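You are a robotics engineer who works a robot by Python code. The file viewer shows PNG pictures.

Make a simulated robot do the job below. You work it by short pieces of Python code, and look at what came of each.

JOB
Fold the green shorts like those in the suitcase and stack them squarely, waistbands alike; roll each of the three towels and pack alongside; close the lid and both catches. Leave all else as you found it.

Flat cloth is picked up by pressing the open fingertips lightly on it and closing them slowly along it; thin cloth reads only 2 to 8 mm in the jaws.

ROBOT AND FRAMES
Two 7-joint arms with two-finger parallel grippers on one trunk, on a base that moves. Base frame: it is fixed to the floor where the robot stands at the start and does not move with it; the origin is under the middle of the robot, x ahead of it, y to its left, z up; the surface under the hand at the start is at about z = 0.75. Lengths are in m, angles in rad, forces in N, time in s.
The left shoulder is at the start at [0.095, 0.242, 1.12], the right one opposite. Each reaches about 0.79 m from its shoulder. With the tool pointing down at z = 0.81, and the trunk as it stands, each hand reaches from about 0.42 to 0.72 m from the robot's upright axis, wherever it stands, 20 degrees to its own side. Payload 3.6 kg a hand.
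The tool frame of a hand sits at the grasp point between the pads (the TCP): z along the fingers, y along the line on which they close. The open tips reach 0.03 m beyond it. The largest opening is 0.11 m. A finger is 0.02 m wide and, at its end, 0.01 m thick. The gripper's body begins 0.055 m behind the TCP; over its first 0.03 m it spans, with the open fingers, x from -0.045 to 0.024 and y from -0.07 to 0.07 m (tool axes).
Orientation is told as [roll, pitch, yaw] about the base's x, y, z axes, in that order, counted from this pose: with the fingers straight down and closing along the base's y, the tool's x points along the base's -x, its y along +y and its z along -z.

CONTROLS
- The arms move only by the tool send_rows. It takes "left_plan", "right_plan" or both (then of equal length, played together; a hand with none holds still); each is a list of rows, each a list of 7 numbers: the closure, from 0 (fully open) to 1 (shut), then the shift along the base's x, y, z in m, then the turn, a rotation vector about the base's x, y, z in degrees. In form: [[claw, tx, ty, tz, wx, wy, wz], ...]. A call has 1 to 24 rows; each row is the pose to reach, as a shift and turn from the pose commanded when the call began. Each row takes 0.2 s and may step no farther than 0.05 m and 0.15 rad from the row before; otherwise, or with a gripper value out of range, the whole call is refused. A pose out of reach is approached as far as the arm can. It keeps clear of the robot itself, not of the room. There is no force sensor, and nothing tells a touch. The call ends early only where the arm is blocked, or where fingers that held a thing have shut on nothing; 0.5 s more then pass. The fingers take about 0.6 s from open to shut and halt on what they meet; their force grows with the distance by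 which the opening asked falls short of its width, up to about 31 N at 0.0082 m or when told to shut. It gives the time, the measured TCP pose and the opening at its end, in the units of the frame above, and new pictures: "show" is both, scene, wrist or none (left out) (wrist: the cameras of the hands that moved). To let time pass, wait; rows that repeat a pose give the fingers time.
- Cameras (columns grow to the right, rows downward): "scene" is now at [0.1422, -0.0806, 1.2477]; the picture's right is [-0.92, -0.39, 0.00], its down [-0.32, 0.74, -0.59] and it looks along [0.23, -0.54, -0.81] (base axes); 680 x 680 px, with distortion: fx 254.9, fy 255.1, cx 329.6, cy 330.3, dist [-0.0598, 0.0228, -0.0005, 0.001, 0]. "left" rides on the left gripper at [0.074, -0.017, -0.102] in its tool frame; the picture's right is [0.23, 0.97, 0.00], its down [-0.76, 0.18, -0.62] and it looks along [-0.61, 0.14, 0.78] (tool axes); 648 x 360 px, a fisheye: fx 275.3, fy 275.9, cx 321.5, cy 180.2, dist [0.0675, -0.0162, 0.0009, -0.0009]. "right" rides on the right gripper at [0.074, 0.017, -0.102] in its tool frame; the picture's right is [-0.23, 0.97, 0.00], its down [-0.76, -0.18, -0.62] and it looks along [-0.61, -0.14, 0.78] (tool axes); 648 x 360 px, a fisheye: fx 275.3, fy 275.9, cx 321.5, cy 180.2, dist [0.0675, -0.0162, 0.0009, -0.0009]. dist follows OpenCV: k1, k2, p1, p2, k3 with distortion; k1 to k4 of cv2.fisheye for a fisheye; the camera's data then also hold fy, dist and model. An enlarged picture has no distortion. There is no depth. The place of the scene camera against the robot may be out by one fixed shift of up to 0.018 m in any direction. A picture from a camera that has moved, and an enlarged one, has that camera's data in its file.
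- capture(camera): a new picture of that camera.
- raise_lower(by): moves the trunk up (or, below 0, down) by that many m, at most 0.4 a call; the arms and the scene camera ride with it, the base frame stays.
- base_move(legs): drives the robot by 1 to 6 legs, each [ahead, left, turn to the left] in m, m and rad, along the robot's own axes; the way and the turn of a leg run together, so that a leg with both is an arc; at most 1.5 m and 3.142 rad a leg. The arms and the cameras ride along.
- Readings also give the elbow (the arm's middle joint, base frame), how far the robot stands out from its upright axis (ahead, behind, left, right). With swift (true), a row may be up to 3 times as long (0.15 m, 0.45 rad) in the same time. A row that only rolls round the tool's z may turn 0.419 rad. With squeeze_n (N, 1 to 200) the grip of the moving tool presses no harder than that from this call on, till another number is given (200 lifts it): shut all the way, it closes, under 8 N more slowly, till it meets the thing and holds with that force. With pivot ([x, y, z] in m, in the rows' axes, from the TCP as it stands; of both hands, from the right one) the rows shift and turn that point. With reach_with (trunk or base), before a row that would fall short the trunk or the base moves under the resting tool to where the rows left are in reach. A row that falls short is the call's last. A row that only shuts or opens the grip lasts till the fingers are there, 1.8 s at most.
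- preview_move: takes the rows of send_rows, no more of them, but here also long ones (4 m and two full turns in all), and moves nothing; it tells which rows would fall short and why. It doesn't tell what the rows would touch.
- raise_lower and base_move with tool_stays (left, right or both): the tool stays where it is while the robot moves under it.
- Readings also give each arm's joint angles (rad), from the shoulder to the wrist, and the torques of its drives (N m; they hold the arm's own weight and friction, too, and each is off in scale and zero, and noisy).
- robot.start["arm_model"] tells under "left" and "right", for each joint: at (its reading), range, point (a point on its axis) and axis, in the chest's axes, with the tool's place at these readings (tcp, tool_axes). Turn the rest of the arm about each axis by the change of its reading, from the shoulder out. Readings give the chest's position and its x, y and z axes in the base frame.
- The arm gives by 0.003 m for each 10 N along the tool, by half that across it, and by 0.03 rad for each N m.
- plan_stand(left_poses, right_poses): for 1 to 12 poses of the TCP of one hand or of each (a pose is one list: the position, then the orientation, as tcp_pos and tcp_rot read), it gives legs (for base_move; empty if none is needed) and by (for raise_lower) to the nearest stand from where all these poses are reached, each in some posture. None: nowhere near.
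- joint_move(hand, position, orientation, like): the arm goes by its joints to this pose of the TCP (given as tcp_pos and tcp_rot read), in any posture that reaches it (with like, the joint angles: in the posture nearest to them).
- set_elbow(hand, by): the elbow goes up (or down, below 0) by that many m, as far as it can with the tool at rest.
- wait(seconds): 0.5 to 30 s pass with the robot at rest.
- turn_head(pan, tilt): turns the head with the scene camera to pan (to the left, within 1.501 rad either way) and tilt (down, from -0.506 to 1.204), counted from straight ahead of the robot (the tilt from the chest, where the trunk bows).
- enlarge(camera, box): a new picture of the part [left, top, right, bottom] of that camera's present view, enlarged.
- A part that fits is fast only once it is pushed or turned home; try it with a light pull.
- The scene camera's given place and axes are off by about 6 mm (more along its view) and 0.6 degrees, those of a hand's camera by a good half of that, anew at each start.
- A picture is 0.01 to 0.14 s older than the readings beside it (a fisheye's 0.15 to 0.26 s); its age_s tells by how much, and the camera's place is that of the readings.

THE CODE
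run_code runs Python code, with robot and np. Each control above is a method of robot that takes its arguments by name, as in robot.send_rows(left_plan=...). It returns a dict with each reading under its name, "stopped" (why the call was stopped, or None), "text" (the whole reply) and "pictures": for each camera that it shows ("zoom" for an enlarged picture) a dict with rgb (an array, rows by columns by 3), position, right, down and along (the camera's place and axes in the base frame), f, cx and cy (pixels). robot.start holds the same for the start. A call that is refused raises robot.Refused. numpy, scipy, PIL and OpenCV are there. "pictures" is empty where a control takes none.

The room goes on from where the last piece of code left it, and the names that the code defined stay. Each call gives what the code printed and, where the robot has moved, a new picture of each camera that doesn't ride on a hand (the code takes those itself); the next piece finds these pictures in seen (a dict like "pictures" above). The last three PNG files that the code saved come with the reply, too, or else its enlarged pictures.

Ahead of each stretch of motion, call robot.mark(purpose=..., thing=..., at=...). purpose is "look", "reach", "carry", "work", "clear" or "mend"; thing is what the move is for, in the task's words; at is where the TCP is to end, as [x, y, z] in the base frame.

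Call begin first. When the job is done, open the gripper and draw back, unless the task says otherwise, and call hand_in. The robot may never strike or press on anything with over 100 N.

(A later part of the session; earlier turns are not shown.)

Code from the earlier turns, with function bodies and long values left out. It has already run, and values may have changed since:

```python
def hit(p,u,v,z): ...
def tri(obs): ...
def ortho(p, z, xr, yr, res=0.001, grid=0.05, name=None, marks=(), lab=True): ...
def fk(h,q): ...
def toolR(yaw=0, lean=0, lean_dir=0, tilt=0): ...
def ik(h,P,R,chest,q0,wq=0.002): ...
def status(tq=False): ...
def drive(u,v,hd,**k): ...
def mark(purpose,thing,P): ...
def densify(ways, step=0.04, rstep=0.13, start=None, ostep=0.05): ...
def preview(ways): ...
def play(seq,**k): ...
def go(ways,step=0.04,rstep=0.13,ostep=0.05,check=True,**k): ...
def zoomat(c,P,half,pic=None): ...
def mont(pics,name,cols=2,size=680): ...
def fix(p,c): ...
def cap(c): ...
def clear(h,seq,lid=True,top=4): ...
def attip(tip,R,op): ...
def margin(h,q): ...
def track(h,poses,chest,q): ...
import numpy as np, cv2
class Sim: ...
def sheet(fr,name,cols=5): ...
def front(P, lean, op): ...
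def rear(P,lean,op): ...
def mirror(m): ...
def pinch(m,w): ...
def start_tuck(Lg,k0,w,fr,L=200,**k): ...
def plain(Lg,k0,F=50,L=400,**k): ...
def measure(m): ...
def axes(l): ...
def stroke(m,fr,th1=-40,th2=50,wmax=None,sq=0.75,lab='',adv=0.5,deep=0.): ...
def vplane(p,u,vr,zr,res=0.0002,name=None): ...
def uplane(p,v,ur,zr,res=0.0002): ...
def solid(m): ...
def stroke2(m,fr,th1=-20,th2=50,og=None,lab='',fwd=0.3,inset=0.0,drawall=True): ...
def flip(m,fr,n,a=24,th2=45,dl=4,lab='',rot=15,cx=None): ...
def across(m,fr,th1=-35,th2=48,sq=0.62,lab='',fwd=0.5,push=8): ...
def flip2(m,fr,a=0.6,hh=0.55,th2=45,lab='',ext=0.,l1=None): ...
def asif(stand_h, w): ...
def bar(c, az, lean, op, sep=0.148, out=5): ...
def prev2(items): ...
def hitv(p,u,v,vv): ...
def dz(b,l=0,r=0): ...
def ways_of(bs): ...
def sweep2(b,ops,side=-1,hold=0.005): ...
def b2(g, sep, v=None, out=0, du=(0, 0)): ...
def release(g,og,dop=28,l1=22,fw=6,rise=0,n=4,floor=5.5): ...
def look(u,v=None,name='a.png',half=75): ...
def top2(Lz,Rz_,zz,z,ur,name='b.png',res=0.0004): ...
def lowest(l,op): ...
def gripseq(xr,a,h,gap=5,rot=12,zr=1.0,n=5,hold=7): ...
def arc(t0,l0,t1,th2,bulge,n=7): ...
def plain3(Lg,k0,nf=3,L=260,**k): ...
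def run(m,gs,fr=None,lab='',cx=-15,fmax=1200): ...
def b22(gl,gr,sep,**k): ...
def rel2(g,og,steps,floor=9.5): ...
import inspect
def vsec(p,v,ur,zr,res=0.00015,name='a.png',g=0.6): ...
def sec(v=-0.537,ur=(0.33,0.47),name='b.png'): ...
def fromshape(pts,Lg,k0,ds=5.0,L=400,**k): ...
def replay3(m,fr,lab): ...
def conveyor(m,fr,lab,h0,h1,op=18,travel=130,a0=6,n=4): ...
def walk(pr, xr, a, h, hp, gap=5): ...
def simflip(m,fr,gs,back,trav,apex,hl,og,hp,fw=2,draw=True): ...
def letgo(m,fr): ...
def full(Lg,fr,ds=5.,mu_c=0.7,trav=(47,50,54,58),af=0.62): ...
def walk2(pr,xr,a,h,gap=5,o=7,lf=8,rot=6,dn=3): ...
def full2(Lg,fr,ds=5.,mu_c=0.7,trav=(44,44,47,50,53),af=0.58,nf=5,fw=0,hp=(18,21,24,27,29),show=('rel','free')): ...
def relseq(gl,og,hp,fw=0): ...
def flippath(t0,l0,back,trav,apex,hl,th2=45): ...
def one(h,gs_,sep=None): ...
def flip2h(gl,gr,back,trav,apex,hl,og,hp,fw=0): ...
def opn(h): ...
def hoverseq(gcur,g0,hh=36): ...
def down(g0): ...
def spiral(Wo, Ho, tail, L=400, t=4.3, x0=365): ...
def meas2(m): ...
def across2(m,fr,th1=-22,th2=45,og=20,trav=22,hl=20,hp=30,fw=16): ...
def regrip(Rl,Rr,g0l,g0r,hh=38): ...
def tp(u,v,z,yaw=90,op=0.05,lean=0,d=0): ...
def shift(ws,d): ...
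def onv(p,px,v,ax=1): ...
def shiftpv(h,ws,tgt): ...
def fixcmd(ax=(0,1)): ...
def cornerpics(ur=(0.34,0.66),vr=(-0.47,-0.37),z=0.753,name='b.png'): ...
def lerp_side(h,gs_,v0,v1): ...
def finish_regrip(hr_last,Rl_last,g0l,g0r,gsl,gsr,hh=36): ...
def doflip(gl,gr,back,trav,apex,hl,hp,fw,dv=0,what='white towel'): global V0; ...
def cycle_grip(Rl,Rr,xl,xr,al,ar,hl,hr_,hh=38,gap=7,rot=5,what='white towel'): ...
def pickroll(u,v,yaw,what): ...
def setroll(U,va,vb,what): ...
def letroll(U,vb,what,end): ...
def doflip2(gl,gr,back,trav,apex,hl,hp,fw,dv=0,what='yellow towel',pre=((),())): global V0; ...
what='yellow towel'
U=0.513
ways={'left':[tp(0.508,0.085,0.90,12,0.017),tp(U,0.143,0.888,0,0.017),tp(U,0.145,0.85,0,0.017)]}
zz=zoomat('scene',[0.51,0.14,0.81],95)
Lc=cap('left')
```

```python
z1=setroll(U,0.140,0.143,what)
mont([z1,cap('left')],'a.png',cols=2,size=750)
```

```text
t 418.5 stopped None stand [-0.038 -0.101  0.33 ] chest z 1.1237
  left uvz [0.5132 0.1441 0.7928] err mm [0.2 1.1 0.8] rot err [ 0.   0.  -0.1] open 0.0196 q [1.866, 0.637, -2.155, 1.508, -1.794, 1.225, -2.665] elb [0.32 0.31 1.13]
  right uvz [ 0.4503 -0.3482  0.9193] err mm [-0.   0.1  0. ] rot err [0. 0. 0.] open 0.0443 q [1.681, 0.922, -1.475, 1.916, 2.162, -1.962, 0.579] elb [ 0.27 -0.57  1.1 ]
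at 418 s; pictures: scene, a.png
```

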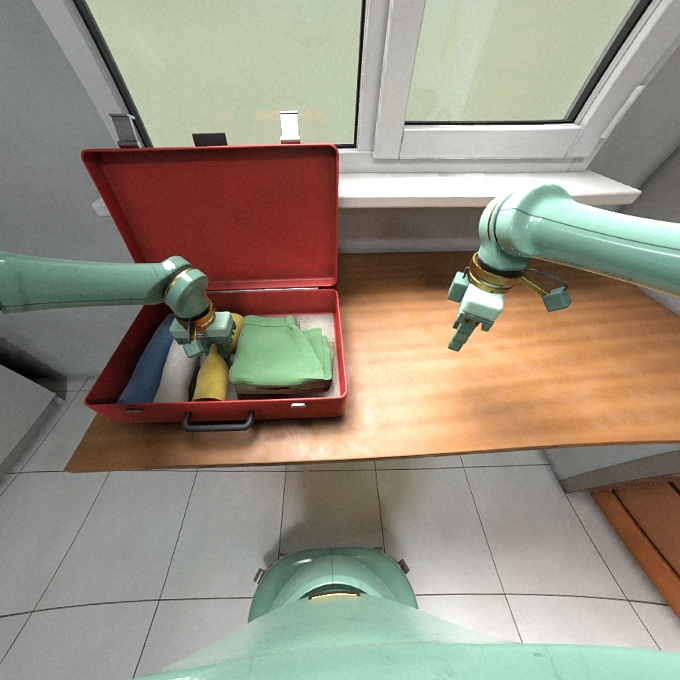

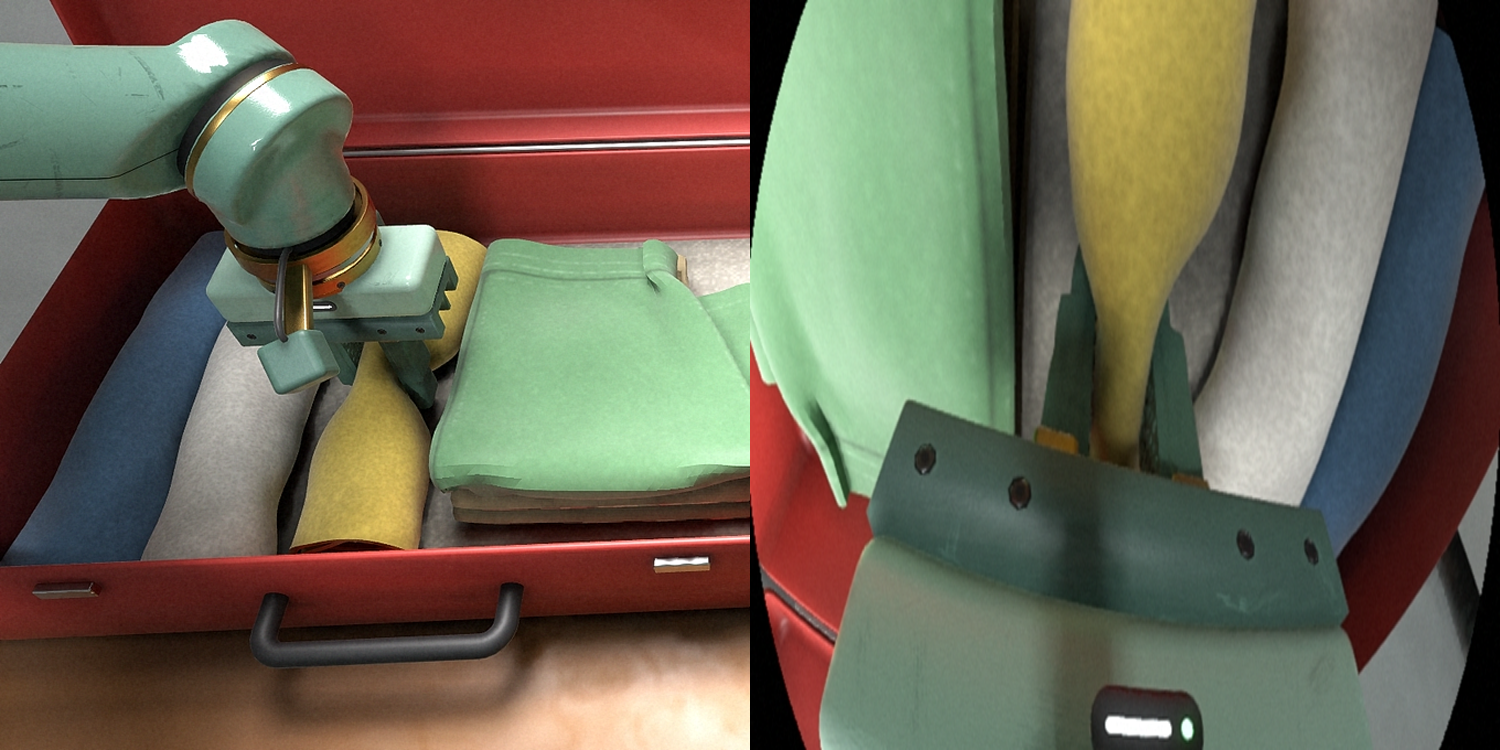

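```python
t1=zoomat('scene',[0.735,0.10,1.135],30); t2=zoomat('scene',[0.74,-0.053,1.15],30); t3=zoomat('scene',[0.74,0.25,1.15],30)
k1=zoomat('scene',[0.366,-0.052,0.823],25); k2=zoomat('scene',[0.366,0.245,0.823],25); hg=zoomat('scene',[0.67,-0.12,0.84],30)
mont([t3,t1,t2,k2,k1,hg],'a.png',cols=3,size=600)
rc=cap('right'); mont([rc],'b.png',cols=1,size=700)
print(t1['position'] if 'position' in t1 else t1.keys())
```

```text
[ 0.1652 -0.0973  1.2525]
at 418 s; pictures: a.png, b.png
```

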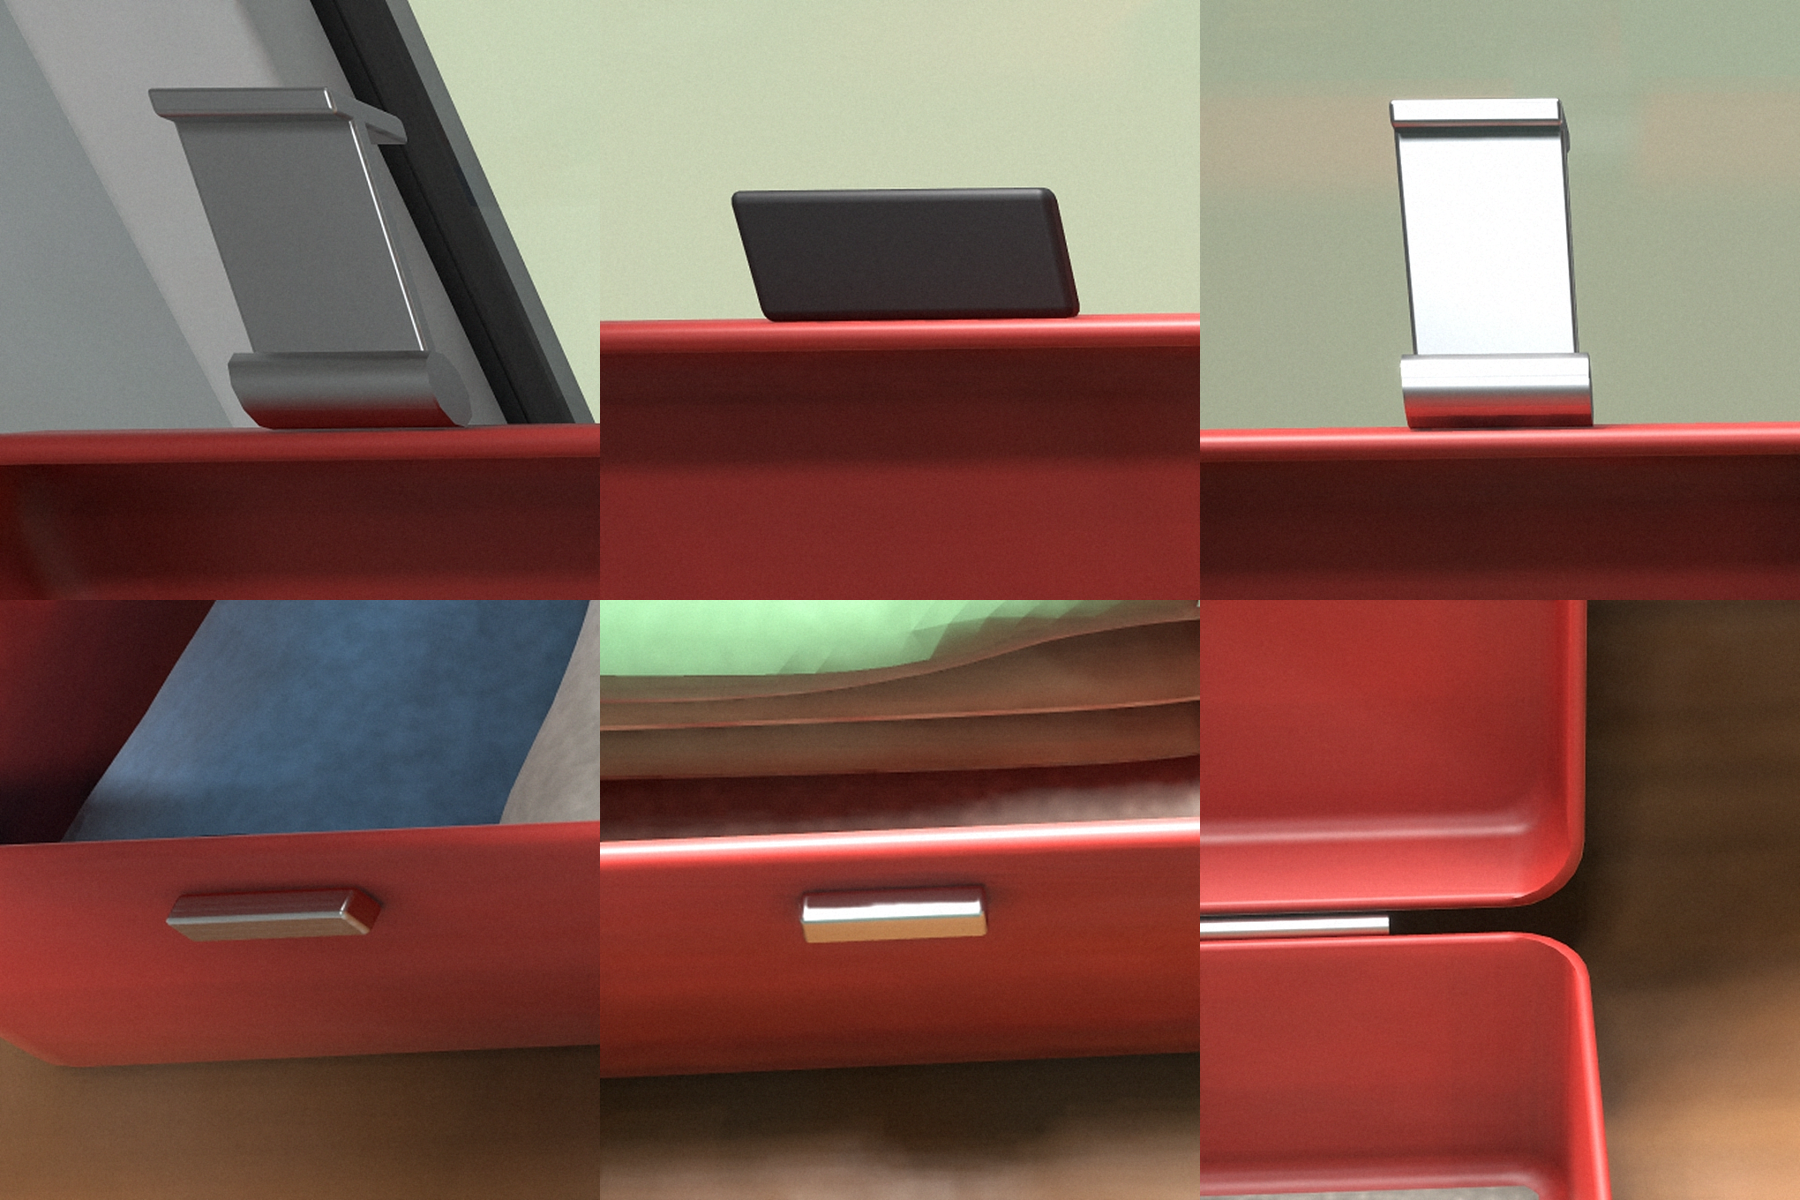

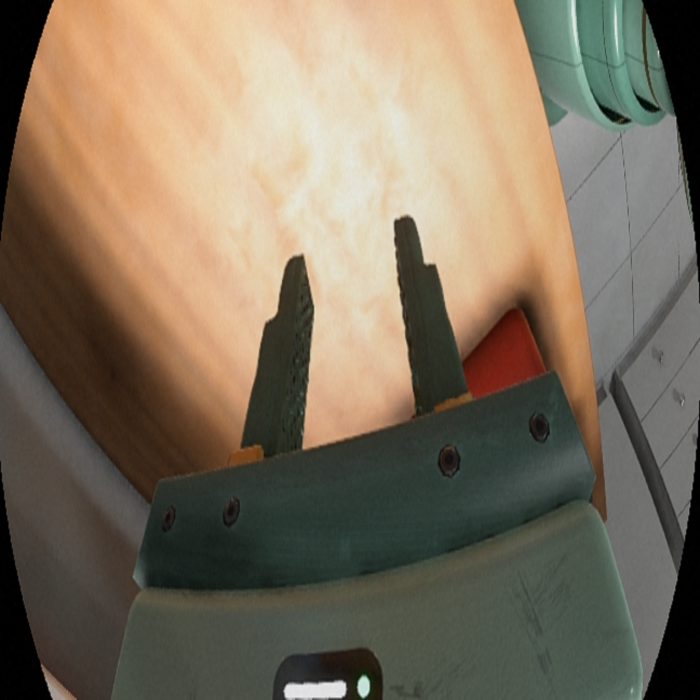

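```python
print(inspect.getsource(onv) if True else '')
def sc(p,c,r,size=600): 
    h,w=p['rgb'].shape[:2]; return (c*w/size,r*h/size)
print(t1['rgb'].shape)
for nm,p,pts in (('tab',t1,[(133,192),(450,188),(165,320),(478,316),(300,319),(300,350)]),('rc',t2,[(190,100),(362,98),(200,355),(390,353),(208,428),(393,425),(300,427),(300,458)]),('lc',t3,[(150,90),(328,89),(405,125),(230,353),(430,351),(265,428),(470,424)])):
    for q in pts:
        print(nm,q,[np.round(onv(p,sc(p,*q),uu,ax=0),4).tolist() for uu in (0.72,0.735,0.75)])
for nm,p,pts in (('kl',k2,[(168,322),(345,305),(190,340),(372,333),(180,298),(360,290)]),('kr',k1,[(203,320),(383,315),(205,341),(386,335),(204,292),(383,286)])):
    for q in pts:
        print(nm,q,[np.round(onv(p,sc(p,*q),uu,ax=0),4).tolist() for uu in (0.360,0.368)])
```

```text
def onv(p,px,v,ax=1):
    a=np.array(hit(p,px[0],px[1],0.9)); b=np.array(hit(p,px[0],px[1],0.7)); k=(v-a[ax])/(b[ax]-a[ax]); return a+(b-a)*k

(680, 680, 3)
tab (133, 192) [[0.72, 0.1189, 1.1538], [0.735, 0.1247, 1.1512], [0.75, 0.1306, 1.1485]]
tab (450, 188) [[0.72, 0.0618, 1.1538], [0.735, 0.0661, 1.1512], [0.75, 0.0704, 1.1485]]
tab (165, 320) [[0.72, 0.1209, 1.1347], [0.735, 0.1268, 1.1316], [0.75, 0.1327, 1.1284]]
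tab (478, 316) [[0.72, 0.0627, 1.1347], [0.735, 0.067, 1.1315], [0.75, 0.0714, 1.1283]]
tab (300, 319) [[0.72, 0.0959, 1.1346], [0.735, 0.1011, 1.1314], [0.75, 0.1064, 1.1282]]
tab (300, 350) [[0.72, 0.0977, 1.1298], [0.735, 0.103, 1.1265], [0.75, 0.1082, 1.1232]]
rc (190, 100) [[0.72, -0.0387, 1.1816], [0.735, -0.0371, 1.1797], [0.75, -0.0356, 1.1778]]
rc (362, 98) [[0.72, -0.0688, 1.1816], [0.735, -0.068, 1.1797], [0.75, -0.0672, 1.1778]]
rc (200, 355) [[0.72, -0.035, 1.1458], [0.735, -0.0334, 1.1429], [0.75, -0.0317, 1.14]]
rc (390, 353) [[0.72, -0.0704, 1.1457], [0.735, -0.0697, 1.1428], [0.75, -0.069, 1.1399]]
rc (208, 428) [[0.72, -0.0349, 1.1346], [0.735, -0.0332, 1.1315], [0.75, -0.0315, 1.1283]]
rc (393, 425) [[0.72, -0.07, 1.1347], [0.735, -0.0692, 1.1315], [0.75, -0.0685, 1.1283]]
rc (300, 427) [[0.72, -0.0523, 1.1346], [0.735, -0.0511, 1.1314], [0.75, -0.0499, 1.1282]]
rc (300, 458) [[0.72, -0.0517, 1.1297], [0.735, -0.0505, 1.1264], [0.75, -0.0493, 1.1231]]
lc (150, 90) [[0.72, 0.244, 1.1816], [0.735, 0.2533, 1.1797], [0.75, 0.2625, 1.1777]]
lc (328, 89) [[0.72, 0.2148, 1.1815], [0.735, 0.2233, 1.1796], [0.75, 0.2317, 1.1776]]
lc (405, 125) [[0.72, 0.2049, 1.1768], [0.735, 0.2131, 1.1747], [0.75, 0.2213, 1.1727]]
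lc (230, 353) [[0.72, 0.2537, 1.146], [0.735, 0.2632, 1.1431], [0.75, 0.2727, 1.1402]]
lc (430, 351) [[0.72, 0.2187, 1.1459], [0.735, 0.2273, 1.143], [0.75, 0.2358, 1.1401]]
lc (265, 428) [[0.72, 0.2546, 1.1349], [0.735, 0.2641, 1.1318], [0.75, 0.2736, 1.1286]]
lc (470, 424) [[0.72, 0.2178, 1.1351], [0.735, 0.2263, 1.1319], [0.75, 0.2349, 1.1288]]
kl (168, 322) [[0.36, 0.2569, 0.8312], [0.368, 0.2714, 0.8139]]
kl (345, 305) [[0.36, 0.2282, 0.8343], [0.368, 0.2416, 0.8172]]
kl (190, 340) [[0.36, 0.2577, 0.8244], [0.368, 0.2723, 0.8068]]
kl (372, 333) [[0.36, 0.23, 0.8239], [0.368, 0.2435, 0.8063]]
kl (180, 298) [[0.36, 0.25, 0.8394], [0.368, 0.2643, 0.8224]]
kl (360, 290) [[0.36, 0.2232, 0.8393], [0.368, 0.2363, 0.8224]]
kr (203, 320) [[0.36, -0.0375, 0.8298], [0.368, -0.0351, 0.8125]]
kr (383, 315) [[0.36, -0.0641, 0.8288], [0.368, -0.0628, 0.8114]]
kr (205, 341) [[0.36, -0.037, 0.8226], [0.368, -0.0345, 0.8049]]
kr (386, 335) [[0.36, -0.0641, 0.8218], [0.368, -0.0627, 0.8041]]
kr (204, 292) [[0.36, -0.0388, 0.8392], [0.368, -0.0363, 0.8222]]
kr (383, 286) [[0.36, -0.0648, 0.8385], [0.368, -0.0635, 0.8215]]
at 418 s; pictures: none, as the robot has not moved
```

```python
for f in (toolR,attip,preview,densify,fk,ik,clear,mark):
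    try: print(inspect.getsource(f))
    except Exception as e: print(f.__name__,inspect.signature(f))
print(np.round(toolR(0,30,0),2)); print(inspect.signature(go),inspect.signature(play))
am=robot.start['arm_model']['left']; print(am)
```

```text
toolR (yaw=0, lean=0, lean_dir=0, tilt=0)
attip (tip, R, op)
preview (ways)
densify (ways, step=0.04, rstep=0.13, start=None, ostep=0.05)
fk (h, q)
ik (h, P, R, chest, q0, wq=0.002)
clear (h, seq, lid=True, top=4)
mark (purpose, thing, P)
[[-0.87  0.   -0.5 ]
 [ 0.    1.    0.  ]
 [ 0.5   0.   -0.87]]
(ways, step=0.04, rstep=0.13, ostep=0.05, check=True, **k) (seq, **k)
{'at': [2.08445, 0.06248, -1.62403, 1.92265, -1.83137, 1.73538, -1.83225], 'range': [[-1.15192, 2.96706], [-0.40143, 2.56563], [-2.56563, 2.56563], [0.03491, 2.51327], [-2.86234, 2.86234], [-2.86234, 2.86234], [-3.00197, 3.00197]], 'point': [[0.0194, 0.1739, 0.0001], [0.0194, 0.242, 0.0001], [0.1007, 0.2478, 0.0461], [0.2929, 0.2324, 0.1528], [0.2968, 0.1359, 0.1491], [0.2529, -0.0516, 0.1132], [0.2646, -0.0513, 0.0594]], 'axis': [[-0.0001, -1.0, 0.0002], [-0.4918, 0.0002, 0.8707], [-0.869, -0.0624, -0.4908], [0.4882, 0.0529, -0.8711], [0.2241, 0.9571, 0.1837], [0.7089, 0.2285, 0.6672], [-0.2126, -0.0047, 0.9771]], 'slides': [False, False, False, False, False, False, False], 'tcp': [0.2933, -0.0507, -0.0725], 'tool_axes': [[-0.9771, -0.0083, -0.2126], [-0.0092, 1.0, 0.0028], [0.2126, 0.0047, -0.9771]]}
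at 418 s; pictures: none, as the robot has not moved
```

```python
HG=np.array([0.670,0.837]); RG=0.316; OFF=0.014; VT=0.100
def G(th,r=None,off=None,v=None):
    r=RG if r is None else r; off=OFF if off is None else off
    t=np.radians(th); return np.array([HG[0]-r*np.cos(t)+off*np.sin(t),VT if v is None else v,HG[1]+r*np.sin(t)+off*np.cos(t)])
def pinch(P,pitch,op,over=0.008):
    R=toolR(0,-(90-pitch),0); return attip(np.asarray(P)+R[:,2]*over,R,op)
print(G(101.5),G(0))
for p0,p1 in ((35,45),(40,60),(30,30),(30,70)):
    R=toolR(0,-(90-p0),0)
    app=[tp(U,0.148,0.82,0,0.06),tp(0.52,0.14,0.90,0,0.07,-10),pinch(G(101.5)+[-0.12,0.01,-0.03],p0+15,0.08),pinch(G(101.5)-R[:,2]*0.05,p0,0.085),pinch(G(101.5),p0,0.085)]
    arc=[pinch(G(t),p0+(p1-p0)*(1-t/101.5),0.052) for t in np.linspace(101.5,0,8)[1:]]
    print(p0,p1,preview({'left':app+arc}))
```

```text
[0.7467 0.1    1.1439] [0.354 0.1   0.851]
35 45 left hand would fall short: row 10, 11, 12 (row 10: joint 4 at its end (1 is at the shoulder); short by 0.067 m and 0.017 rad; the last pose is in reach with the trunk moved by 0.1 m; with reach_with the robot looks for a place from which the rows are in reach)
40 60 left hand would fall short: row 10, 11, 12 (row 10: joint 4 at its end (1 is at the shoulder); short by 0.016 m and 0.0 rad; the last pose is in reach with the trunk moved by 0.05 m; with reach_with the robot looks for a place from which the rows are in reach)
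30 30 left hand would fall short: row 9, 10, 11, 12 (row 9: joint 4 at its end (1 is at the shoulder); short by 0.024 m and 0.0 rad; the last pose is in reach with the trunk moved by 0.05 m; with reach_with the robot looks for a place from which the rows are in reach)
30 70 left hand would fall short: row 11, 12 (row 11: joint 4 at its end (1 is at the shoulder); short by 0.066 m and 0.087 rad; the last pose is in reach with the trunk moved by 0.05 m; with reach_with the robot looks for a place from which the rows are in reach)
at 418 s; pictures: scene
```

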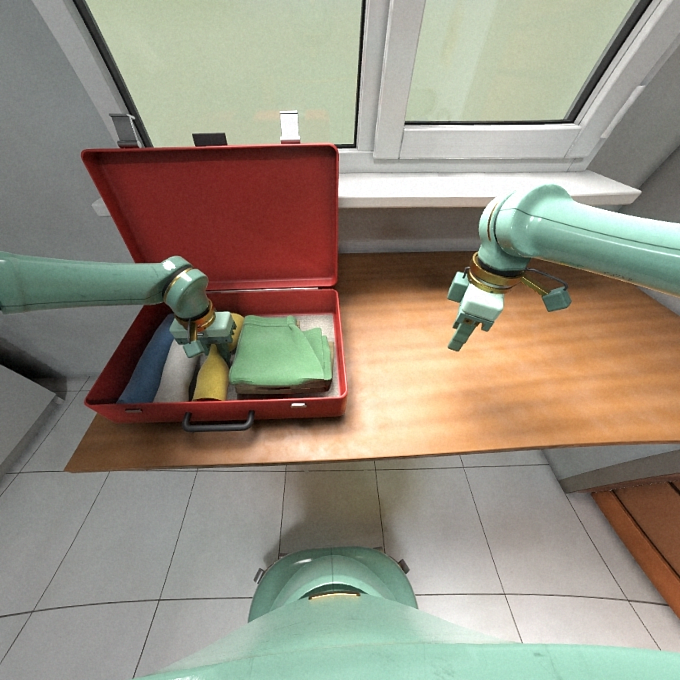

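```python
def sd(h,ws,st,dz=0):
    sh=np.array([st[0]+0.095,st[1]+(0.242 if h=='left' else -0.242),1.124+dz])
    return np.round([np.linalg.norm(w[0]-w[1][:,2]*0.19-sh) for w in ws],3)
for st in ((-0.05,0.04),(-0.04,0.08),(-0.07,0.0),(-0.06,0.06)):
  for p0,p1 in ((25,45),(30,60),(20,30)):
    R=toolR(0,-(90-p0),0)
    app=[tp(0.50,0.14+st[1]+0.1,0.92,0,0.07,-15),pinch(G(101.5)+[-0.12,0.05,-0.03],p0+15,0.08),pinch(G(101.5)-R[:,2]*0.05,p0,0.085),pinch(G(101.5),p0,0.085)]
    arc=[pinch(G(t),p0+(p1-p0)*(1-t/101.5),0.052) for t in np.linspace(101.5,0,8)[1:]]
    print(st,p0,p1,sd('left',app[-1:]+arc,st),str(shiftpv('left',app+arc,st))[:170])
```

```text
(-0.05, 0.04) 25 45 [0.552 0.489 0.424 0.361 0.304 0.264 0.251 0.271] every row is in reach
(-0.05, 0.04) 30 60 [0.563 0.505 0.445 0.386 0.333 0.291 0.273 0.287] every row is in reach
(-0.05, 0.04) 20 30 [0.542 0.475 0.405 0.339 0.283 0.248 0.246 0.277] left hand would fall short: row 10, 11 (row 10: the arm would meet the robot's body; short by 0.045 m and 0.017 rad; the last pose is in reach with the trunk moved by 0.1
(-0.04, 0.08) 25 45 [0.558 0.496 0.434 0.375 0.323 0.287 0.276 0.294] left hand would fall short: row 10, 11 (row 10: the arm would meet the robot's body; short by 0.023 m and 0.017 rad; the last pose is in reach with the trunk moved by 0.0
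(-0.04, 0.08) 30 60 [0.569 0.512 0.455 0.399 0.349 0.311 0.295 0.307] every row is in reach
(-0.04, 0.08) 20 30 [0.548 0.483 0.417 0.355 0.304 0.273 0.272 0.301] left hand would fall short: row 10, 11 (row 10: the arm would meet the robot's body; short by 0.078 m and 0.035 rad; the last pose is in reach with the trunk moved by 0.1
(-0.07, 0.0) 25 45 [0.559 0.494 0.426 0.359 0.299 0.255 0.239 0.26 ] left hand would fall short: row 10, 11 (row 10: joint 4, 5 at its end (1 is at the shoulder); short by 0.02 m and 0.017 rad; another posture of the arm reaches the last p
(-0.07, 0.0) 30 60 [0.571 0.511 0.448 0.386 0.329 0.285 0.265 0.279] every row is in reach
(-0.07, 0.0) 20 30 [0.549 0.479 0.407 0.337 0.276 0.236 0.231 0.263] left hand would fall short: row 9, 10, 11 (row 9: joint 4, 5 at its end (1 is at the shoulder); short by 0.015 m and 0.0 rad; another posture of the arm reaches the last 
(-0.06, 0.06) 25 45 [0.568 0.505 0.441 0.379 0.324 0.285 0.273 0.291] every row is in reach
(-0.06, 0.06) 30 60 [0.579 0.522 0.462 0.404 0.352 0.312 0.294 0.307] every row is in reach
(-0.06, 0.06) 20 30 [0.559 0.491 0.423 0.358 0.304 0.27  0.266 0.295] left hand would fall short: row 10, 11 (row 10: the arm would meet the robot's body; short by 0.035 m and 0.017 rad; the last pose is in reach with the trunk moved by 0.0
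at 418 s; pictures: scene
```

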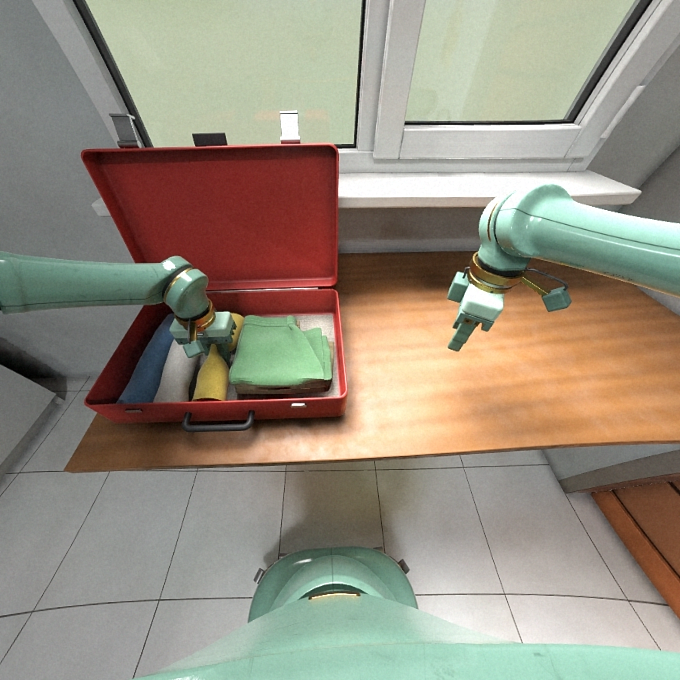

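```python
end=tp(0.52,0.06,0.96,0,0.08,-25)
rel=[tp(U,c,0.762,0,op) for c,op in ((0.145,0.033),(0.147,0.047),(0.148,0.058))]
up_=[tp(U,0.148,0.775,0,0.058),tp(U,0.148,0.795,0,0.059),tp(U,0.147,0.82,0,0.066),tp(U,0.14,0.855,0,0.072,-3),tp(U+0.002,0.118,0.892,0,0.078,-10),tp(U+0.005,0.09,0.928,0,0.08,-17.5),end]
print(preview({'left':rel+up_}))
mark('clear',what,end[0]); play({'left':rel+up_}); status()
zz=zoomat('scene',[0.51,0.12,0.78],125); mont([zz,cap('left')],'a.png',cols=2,size=800)
```

```text
every row is in reach
t 421.2 stopped None stand [-0.038 -0.101  0.33 ] chest z 1.1232
  left uvz [0.5073 0.0604 0.9879] err mm [-0.   0.4  0.7] rot err [ 0.  -0.1  0.2] open 0.0808 q [2.299, 0.637, -2.072, 1.969, -2.068, 1.33, -2.171] elb [0.29 0.31 1.24]
  right uvz [ 0.4503 -0.3483  0.9194] err mm [-0.1 -0.   0.1] rot err [0. 0. 0.] open 0.0443 q [1.682, 0.923, -1.475, 1.918, 2.164, -1.963, 0.581] elb [ 0.27 -0.57  1.1 ]
at 421 s; pictures: scene, a.png
```

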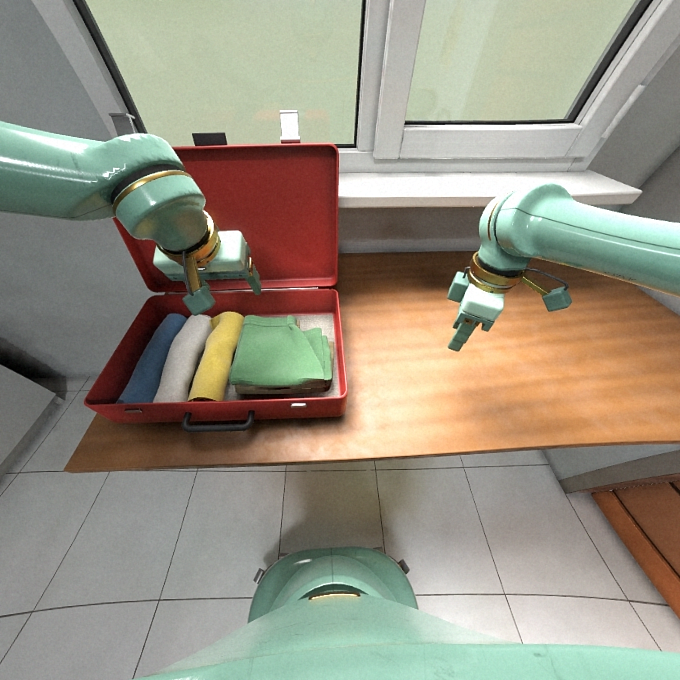

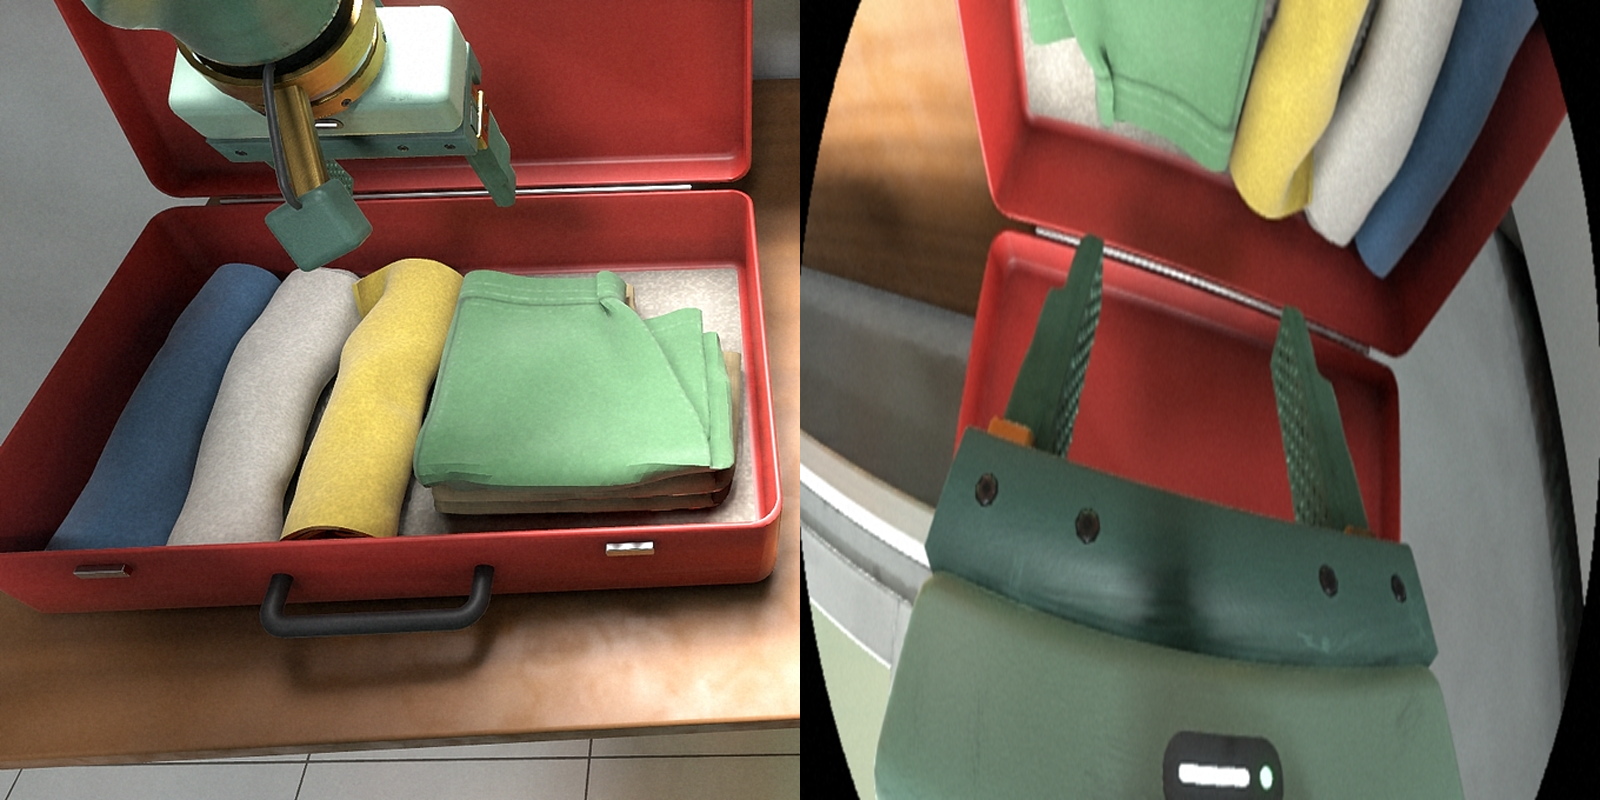

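```python
a=zoomat('scene',[0.61,0.16,0.785],32); b=zoomat('left',[0.61,0.16,0.785],55); c=zoomat('scene',[0.41,0.16,0.785],36); d=zoomat('scene',[0.51,-0.02,0.79],62)
mont([a,b,c,d],'a.png',cols=2,size=750)
ortho(zz,0.785,(0.35,0.68),(-0.16,0.35),res=0.0005,grid=0.02,name='b.png')
```

```text
at 421 s; pictures: a.png, b.png
```

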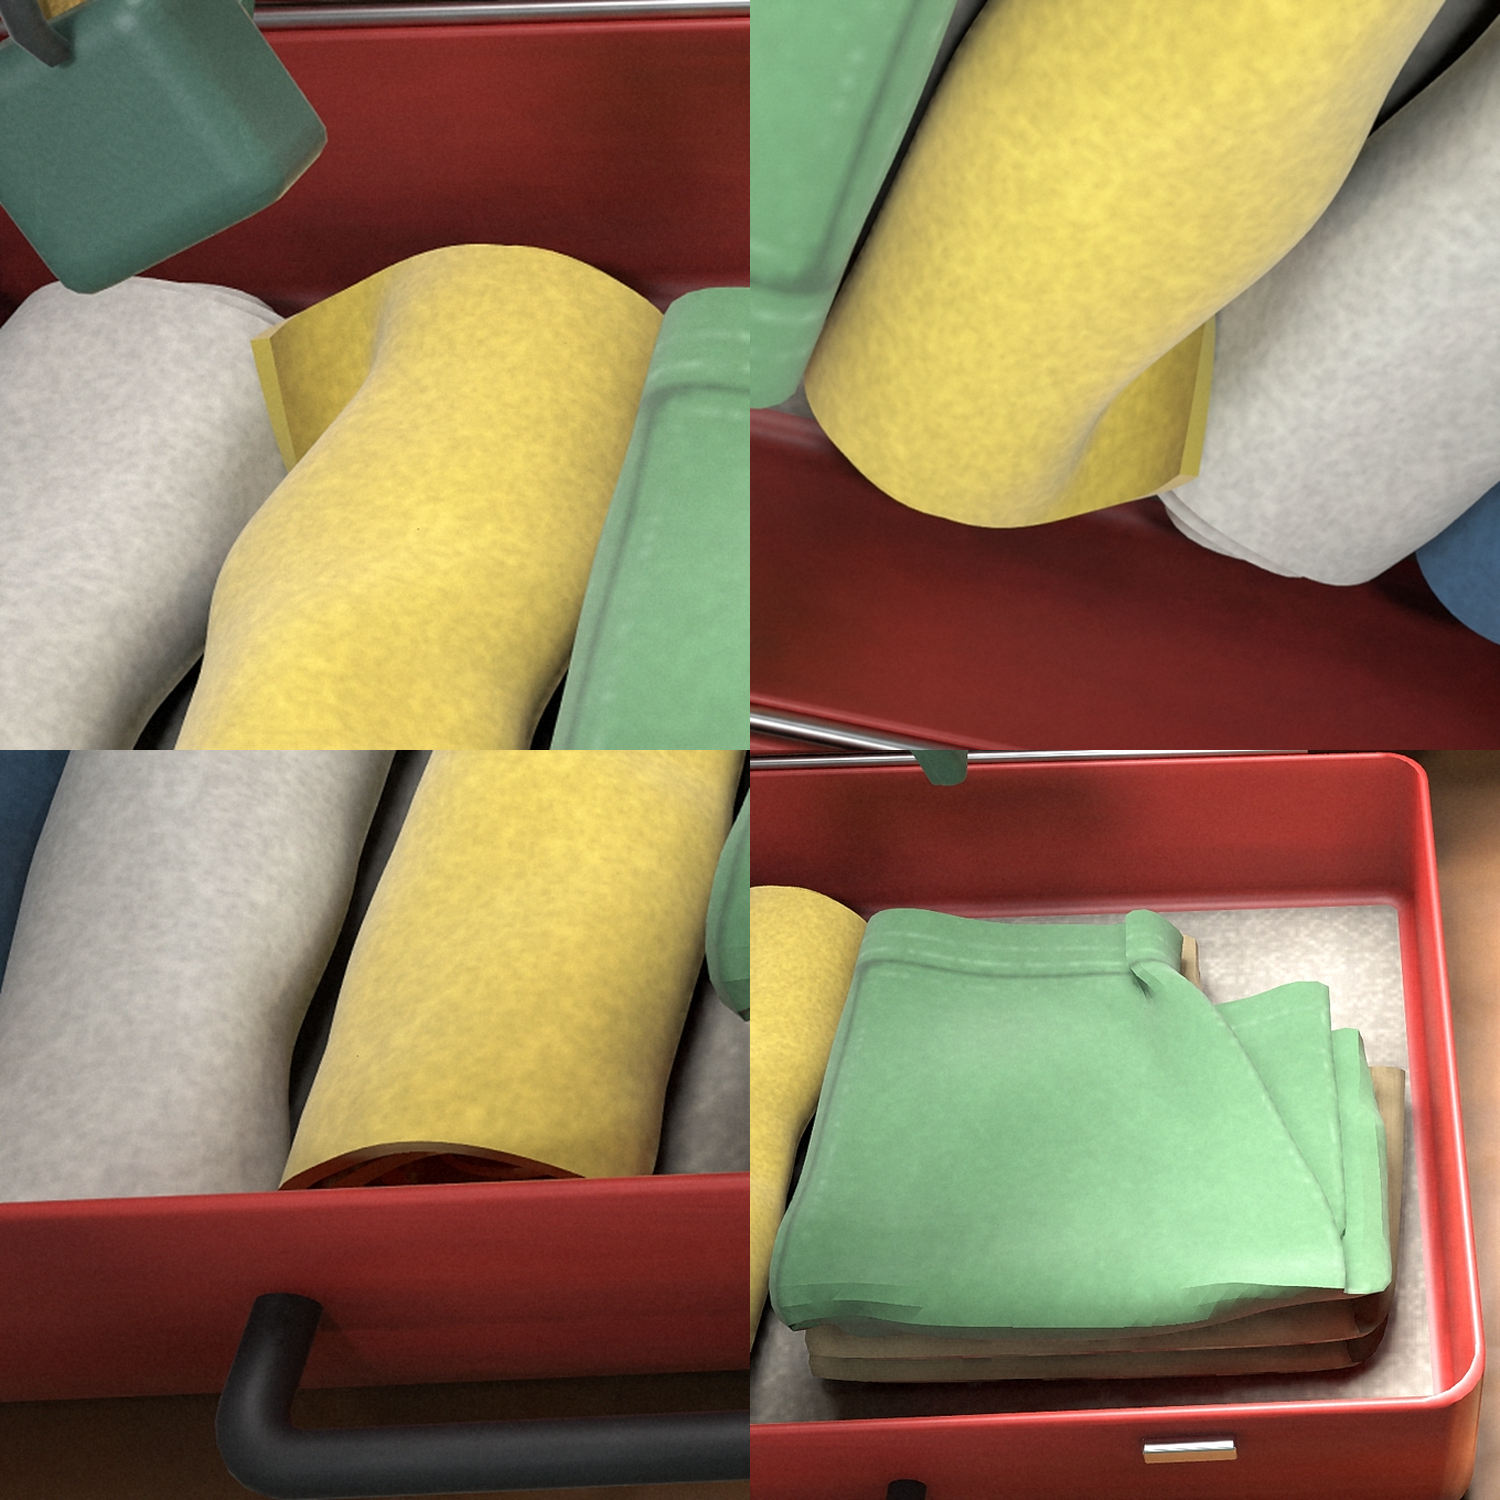

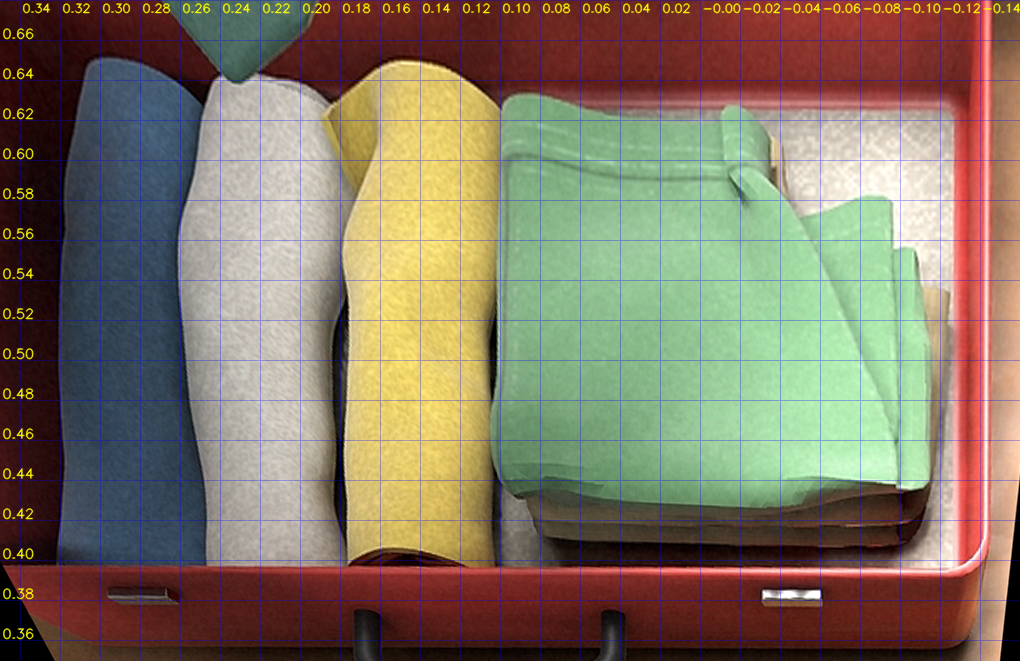

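```python
mark('reach','lid',G(101.5)); drive(-0.06,0.055,0); status()
u1=zoomat('scene',[0.745,0.10,1.14],30); u2=zoomat('scene',[0.745,-0.05,1.155],30); u3=zoomat('scene',[0.745,0.25,1.155],30)
l1=zoomat('scene',[0.366,-0.05,0.82],25); l2=zoomat('scene',[0.366,0.25,0.82],25); l3=zoomat('scene',[0.67,-0.11,0.84],30)
mont([u3,u1,u2,l2,l1,l3],'a.png',cols=3,size=600)
```

```text
t 423.2 stopped None stand [-0.059  0.055  0.043] chest z 1.1232
  left uvz [0.4876 0.2137 0.9878] err mm [0. 0. 0.] rot err [0. 0. 0.] open 0.0808 q [2.299, 0.637, -2.072, 1.967, -2.068, 1.33, -2.173] elb [0.27 0.46 1.24]
  right uvz [ 0.4285 -0.1951  0.9194] err mm [0. 0. 0.] rot err [0. 0. 0.] open 0.0443 q [1.682, 0.923, -1.475, 1.918, 2.164, -1.963, 0.581] elb [ 0.25 -0.42  1.1 ]
at 423 s; pictures: scene, a.png
```

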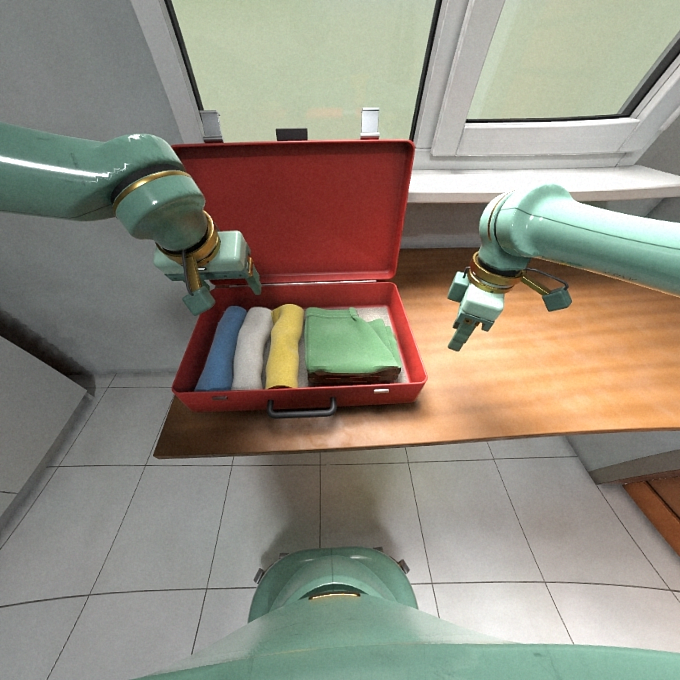

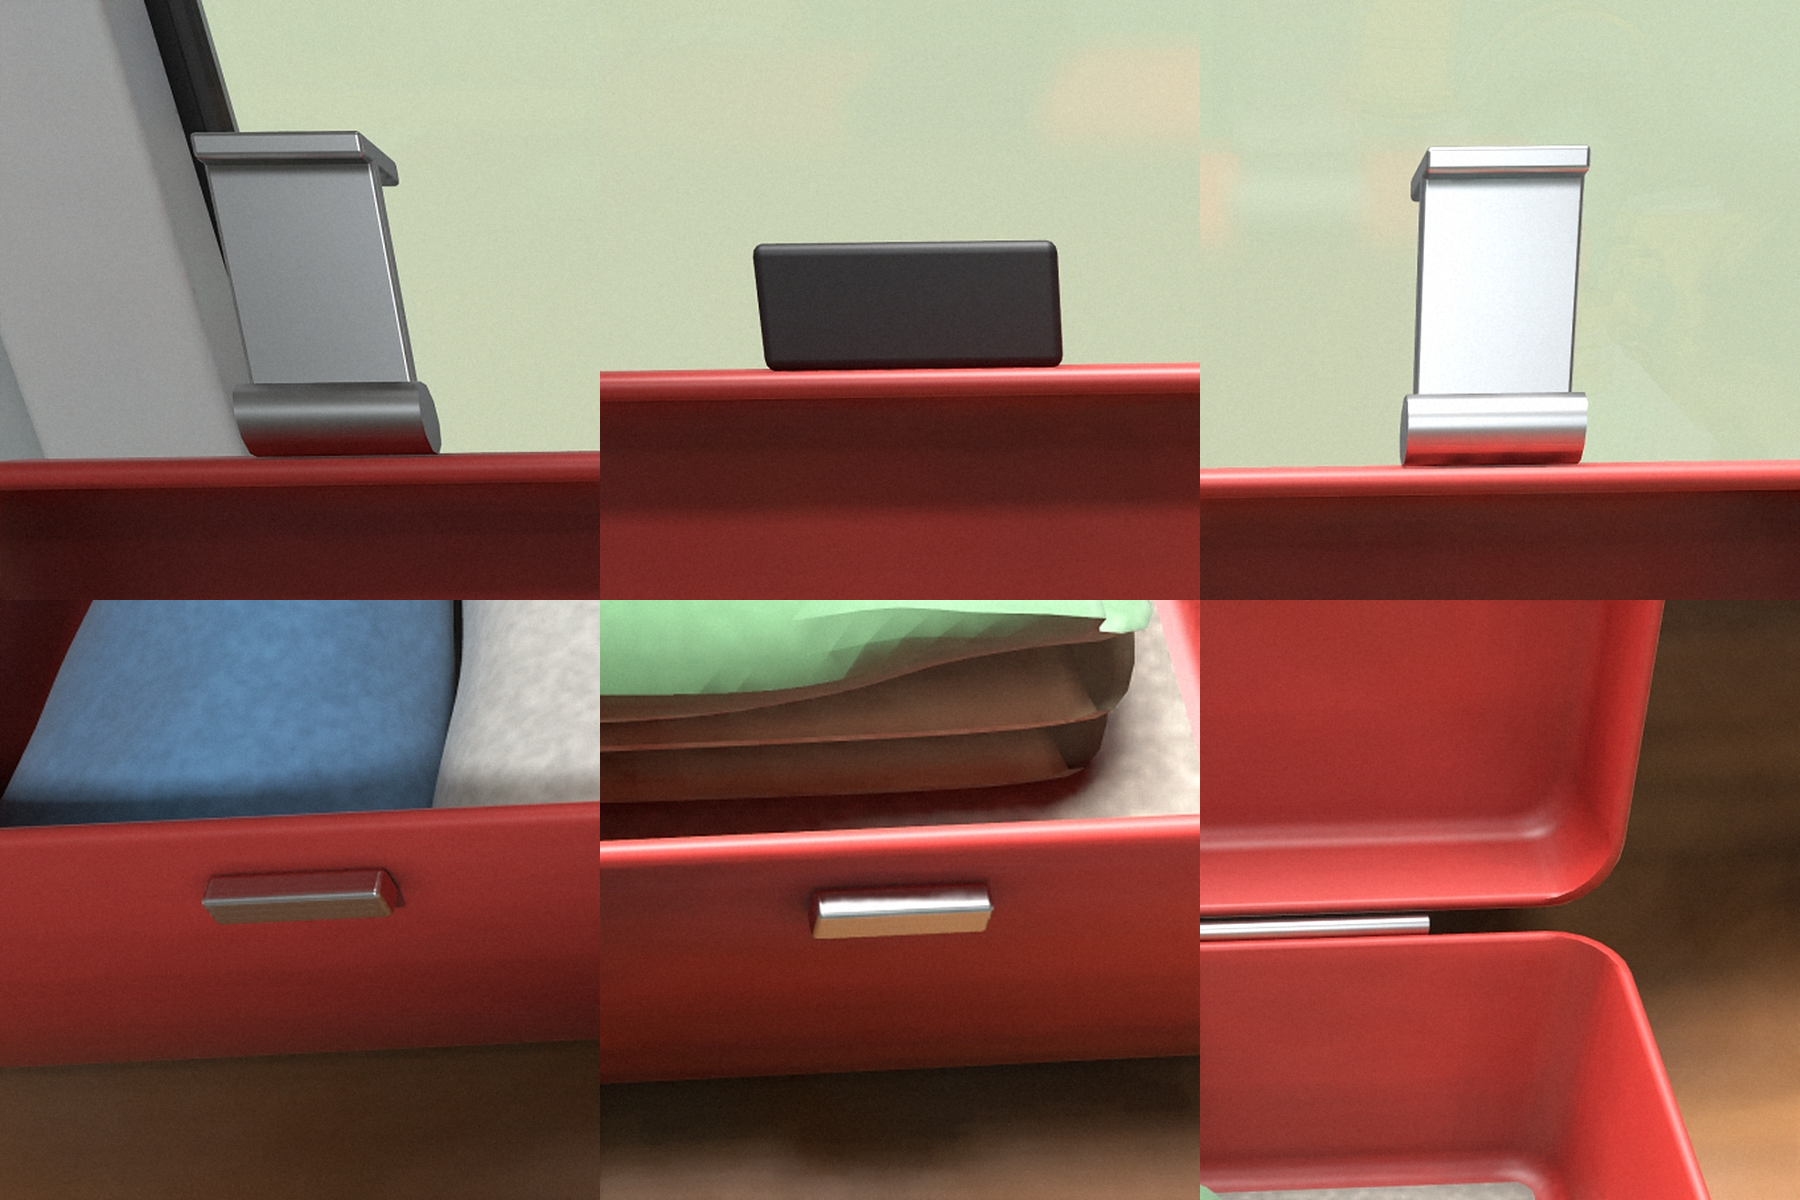

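```python
def tr2(pa,qa,pb,qb):
    return tri([(pa,*sc(pa,*qa)),(pb,*sc(pb,*qb))])
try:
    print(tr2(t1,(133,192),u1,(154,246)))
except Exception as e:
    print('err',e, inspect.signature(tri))
def tri2(obs):
    A=np.zeros((3,3)); b=np.zeros(3); rays=[]
    for p,q in obs:
        a_=np.array(hit(p,*sc(p,*q),0.9)); b_=np.array(hit(p,*sc(p,*q),0.7)); d=(b_-a_)/np.linalg.norm(b_-a_); M=np.eye(3)-np.outer(d,d); A+=M; b+=M@a_; rays.append((a_,M))
    X=np.linalg.solve(A,b); return np.round(X,4),np.round([np.linalg.norm(M@(X-a_))*1e3 for a_,M in rays],1)
for nm,o in (('tab TL',[(t1,(133,192)),(u1,(155,246))]),('tab TR',[(t1,(450,188)),(u1,(454,242))]),('tab BL',[(t1,(167,319)),(u1,(168,368))]),('tab BR',[(t1,(472,316)),(u1,(460,365))]),
   ('rc hookL',[(t2,(190,100)),(u2,(229,148))]),('rc hookR',[(t2,(360,98)),(u2,(389,146))]),
   ('lc hookL',[(t3,(150,90)),(u3,(193,133))]),('lc hookR',[(t3,(328,89)),(u3,(359,132))]),('lc lip',[(t3,(405,143)),(u3,(398,185))]),
   ('kl fL',[(k2,(168,322)),(l2,(204,302))]),('kl fR',[(k2,(345,305)),(l2,(378,294))]),('kl bR',[(k2,(372,333)),(l2,(392,315))]),('kl baseR',[(k2,(360,290)),(l2,(386,270))]),
   ('kr fL',[(k1,(203,320)),(l1,(219,318))]),('kr fR',[(k1,(383,315)),(l1,(393,308))]),('kr bR',[(k1,(386,335)),(l1,(388,330))]),
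   ('hinge end',[(hg,(189,326)),(l3,(229,325))])):
    print(nm,*tri2(o))
```

```text
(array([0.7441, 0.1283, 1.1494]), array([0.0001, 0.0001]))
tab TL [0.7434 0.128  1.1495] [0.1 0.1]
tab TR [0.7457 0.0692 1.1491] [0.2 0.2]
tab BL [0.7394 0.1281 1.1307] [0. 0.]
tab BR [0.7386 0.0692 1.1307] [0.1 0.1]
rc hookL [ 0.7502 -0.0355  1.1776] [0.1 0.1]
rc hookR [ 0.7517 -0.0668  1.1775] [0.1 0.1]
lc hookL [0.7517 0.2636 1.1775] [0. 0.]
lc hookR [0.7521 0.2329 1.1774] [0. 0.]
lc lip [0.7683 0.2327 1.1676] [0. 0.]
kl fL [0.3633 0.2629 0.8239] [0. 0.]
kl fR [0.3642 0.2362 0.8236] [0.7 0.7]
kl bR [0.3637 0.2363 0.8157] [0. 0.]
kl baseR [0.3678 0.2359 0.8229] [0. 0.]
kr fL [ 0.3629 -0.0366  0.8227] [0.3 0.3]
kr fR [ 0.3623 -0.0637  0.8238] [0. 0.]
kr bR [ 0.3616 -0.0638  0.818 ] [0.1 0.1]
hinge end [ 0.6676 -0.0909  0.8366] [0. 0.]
at 423 s; pictures: none, as the robot has not moved
```

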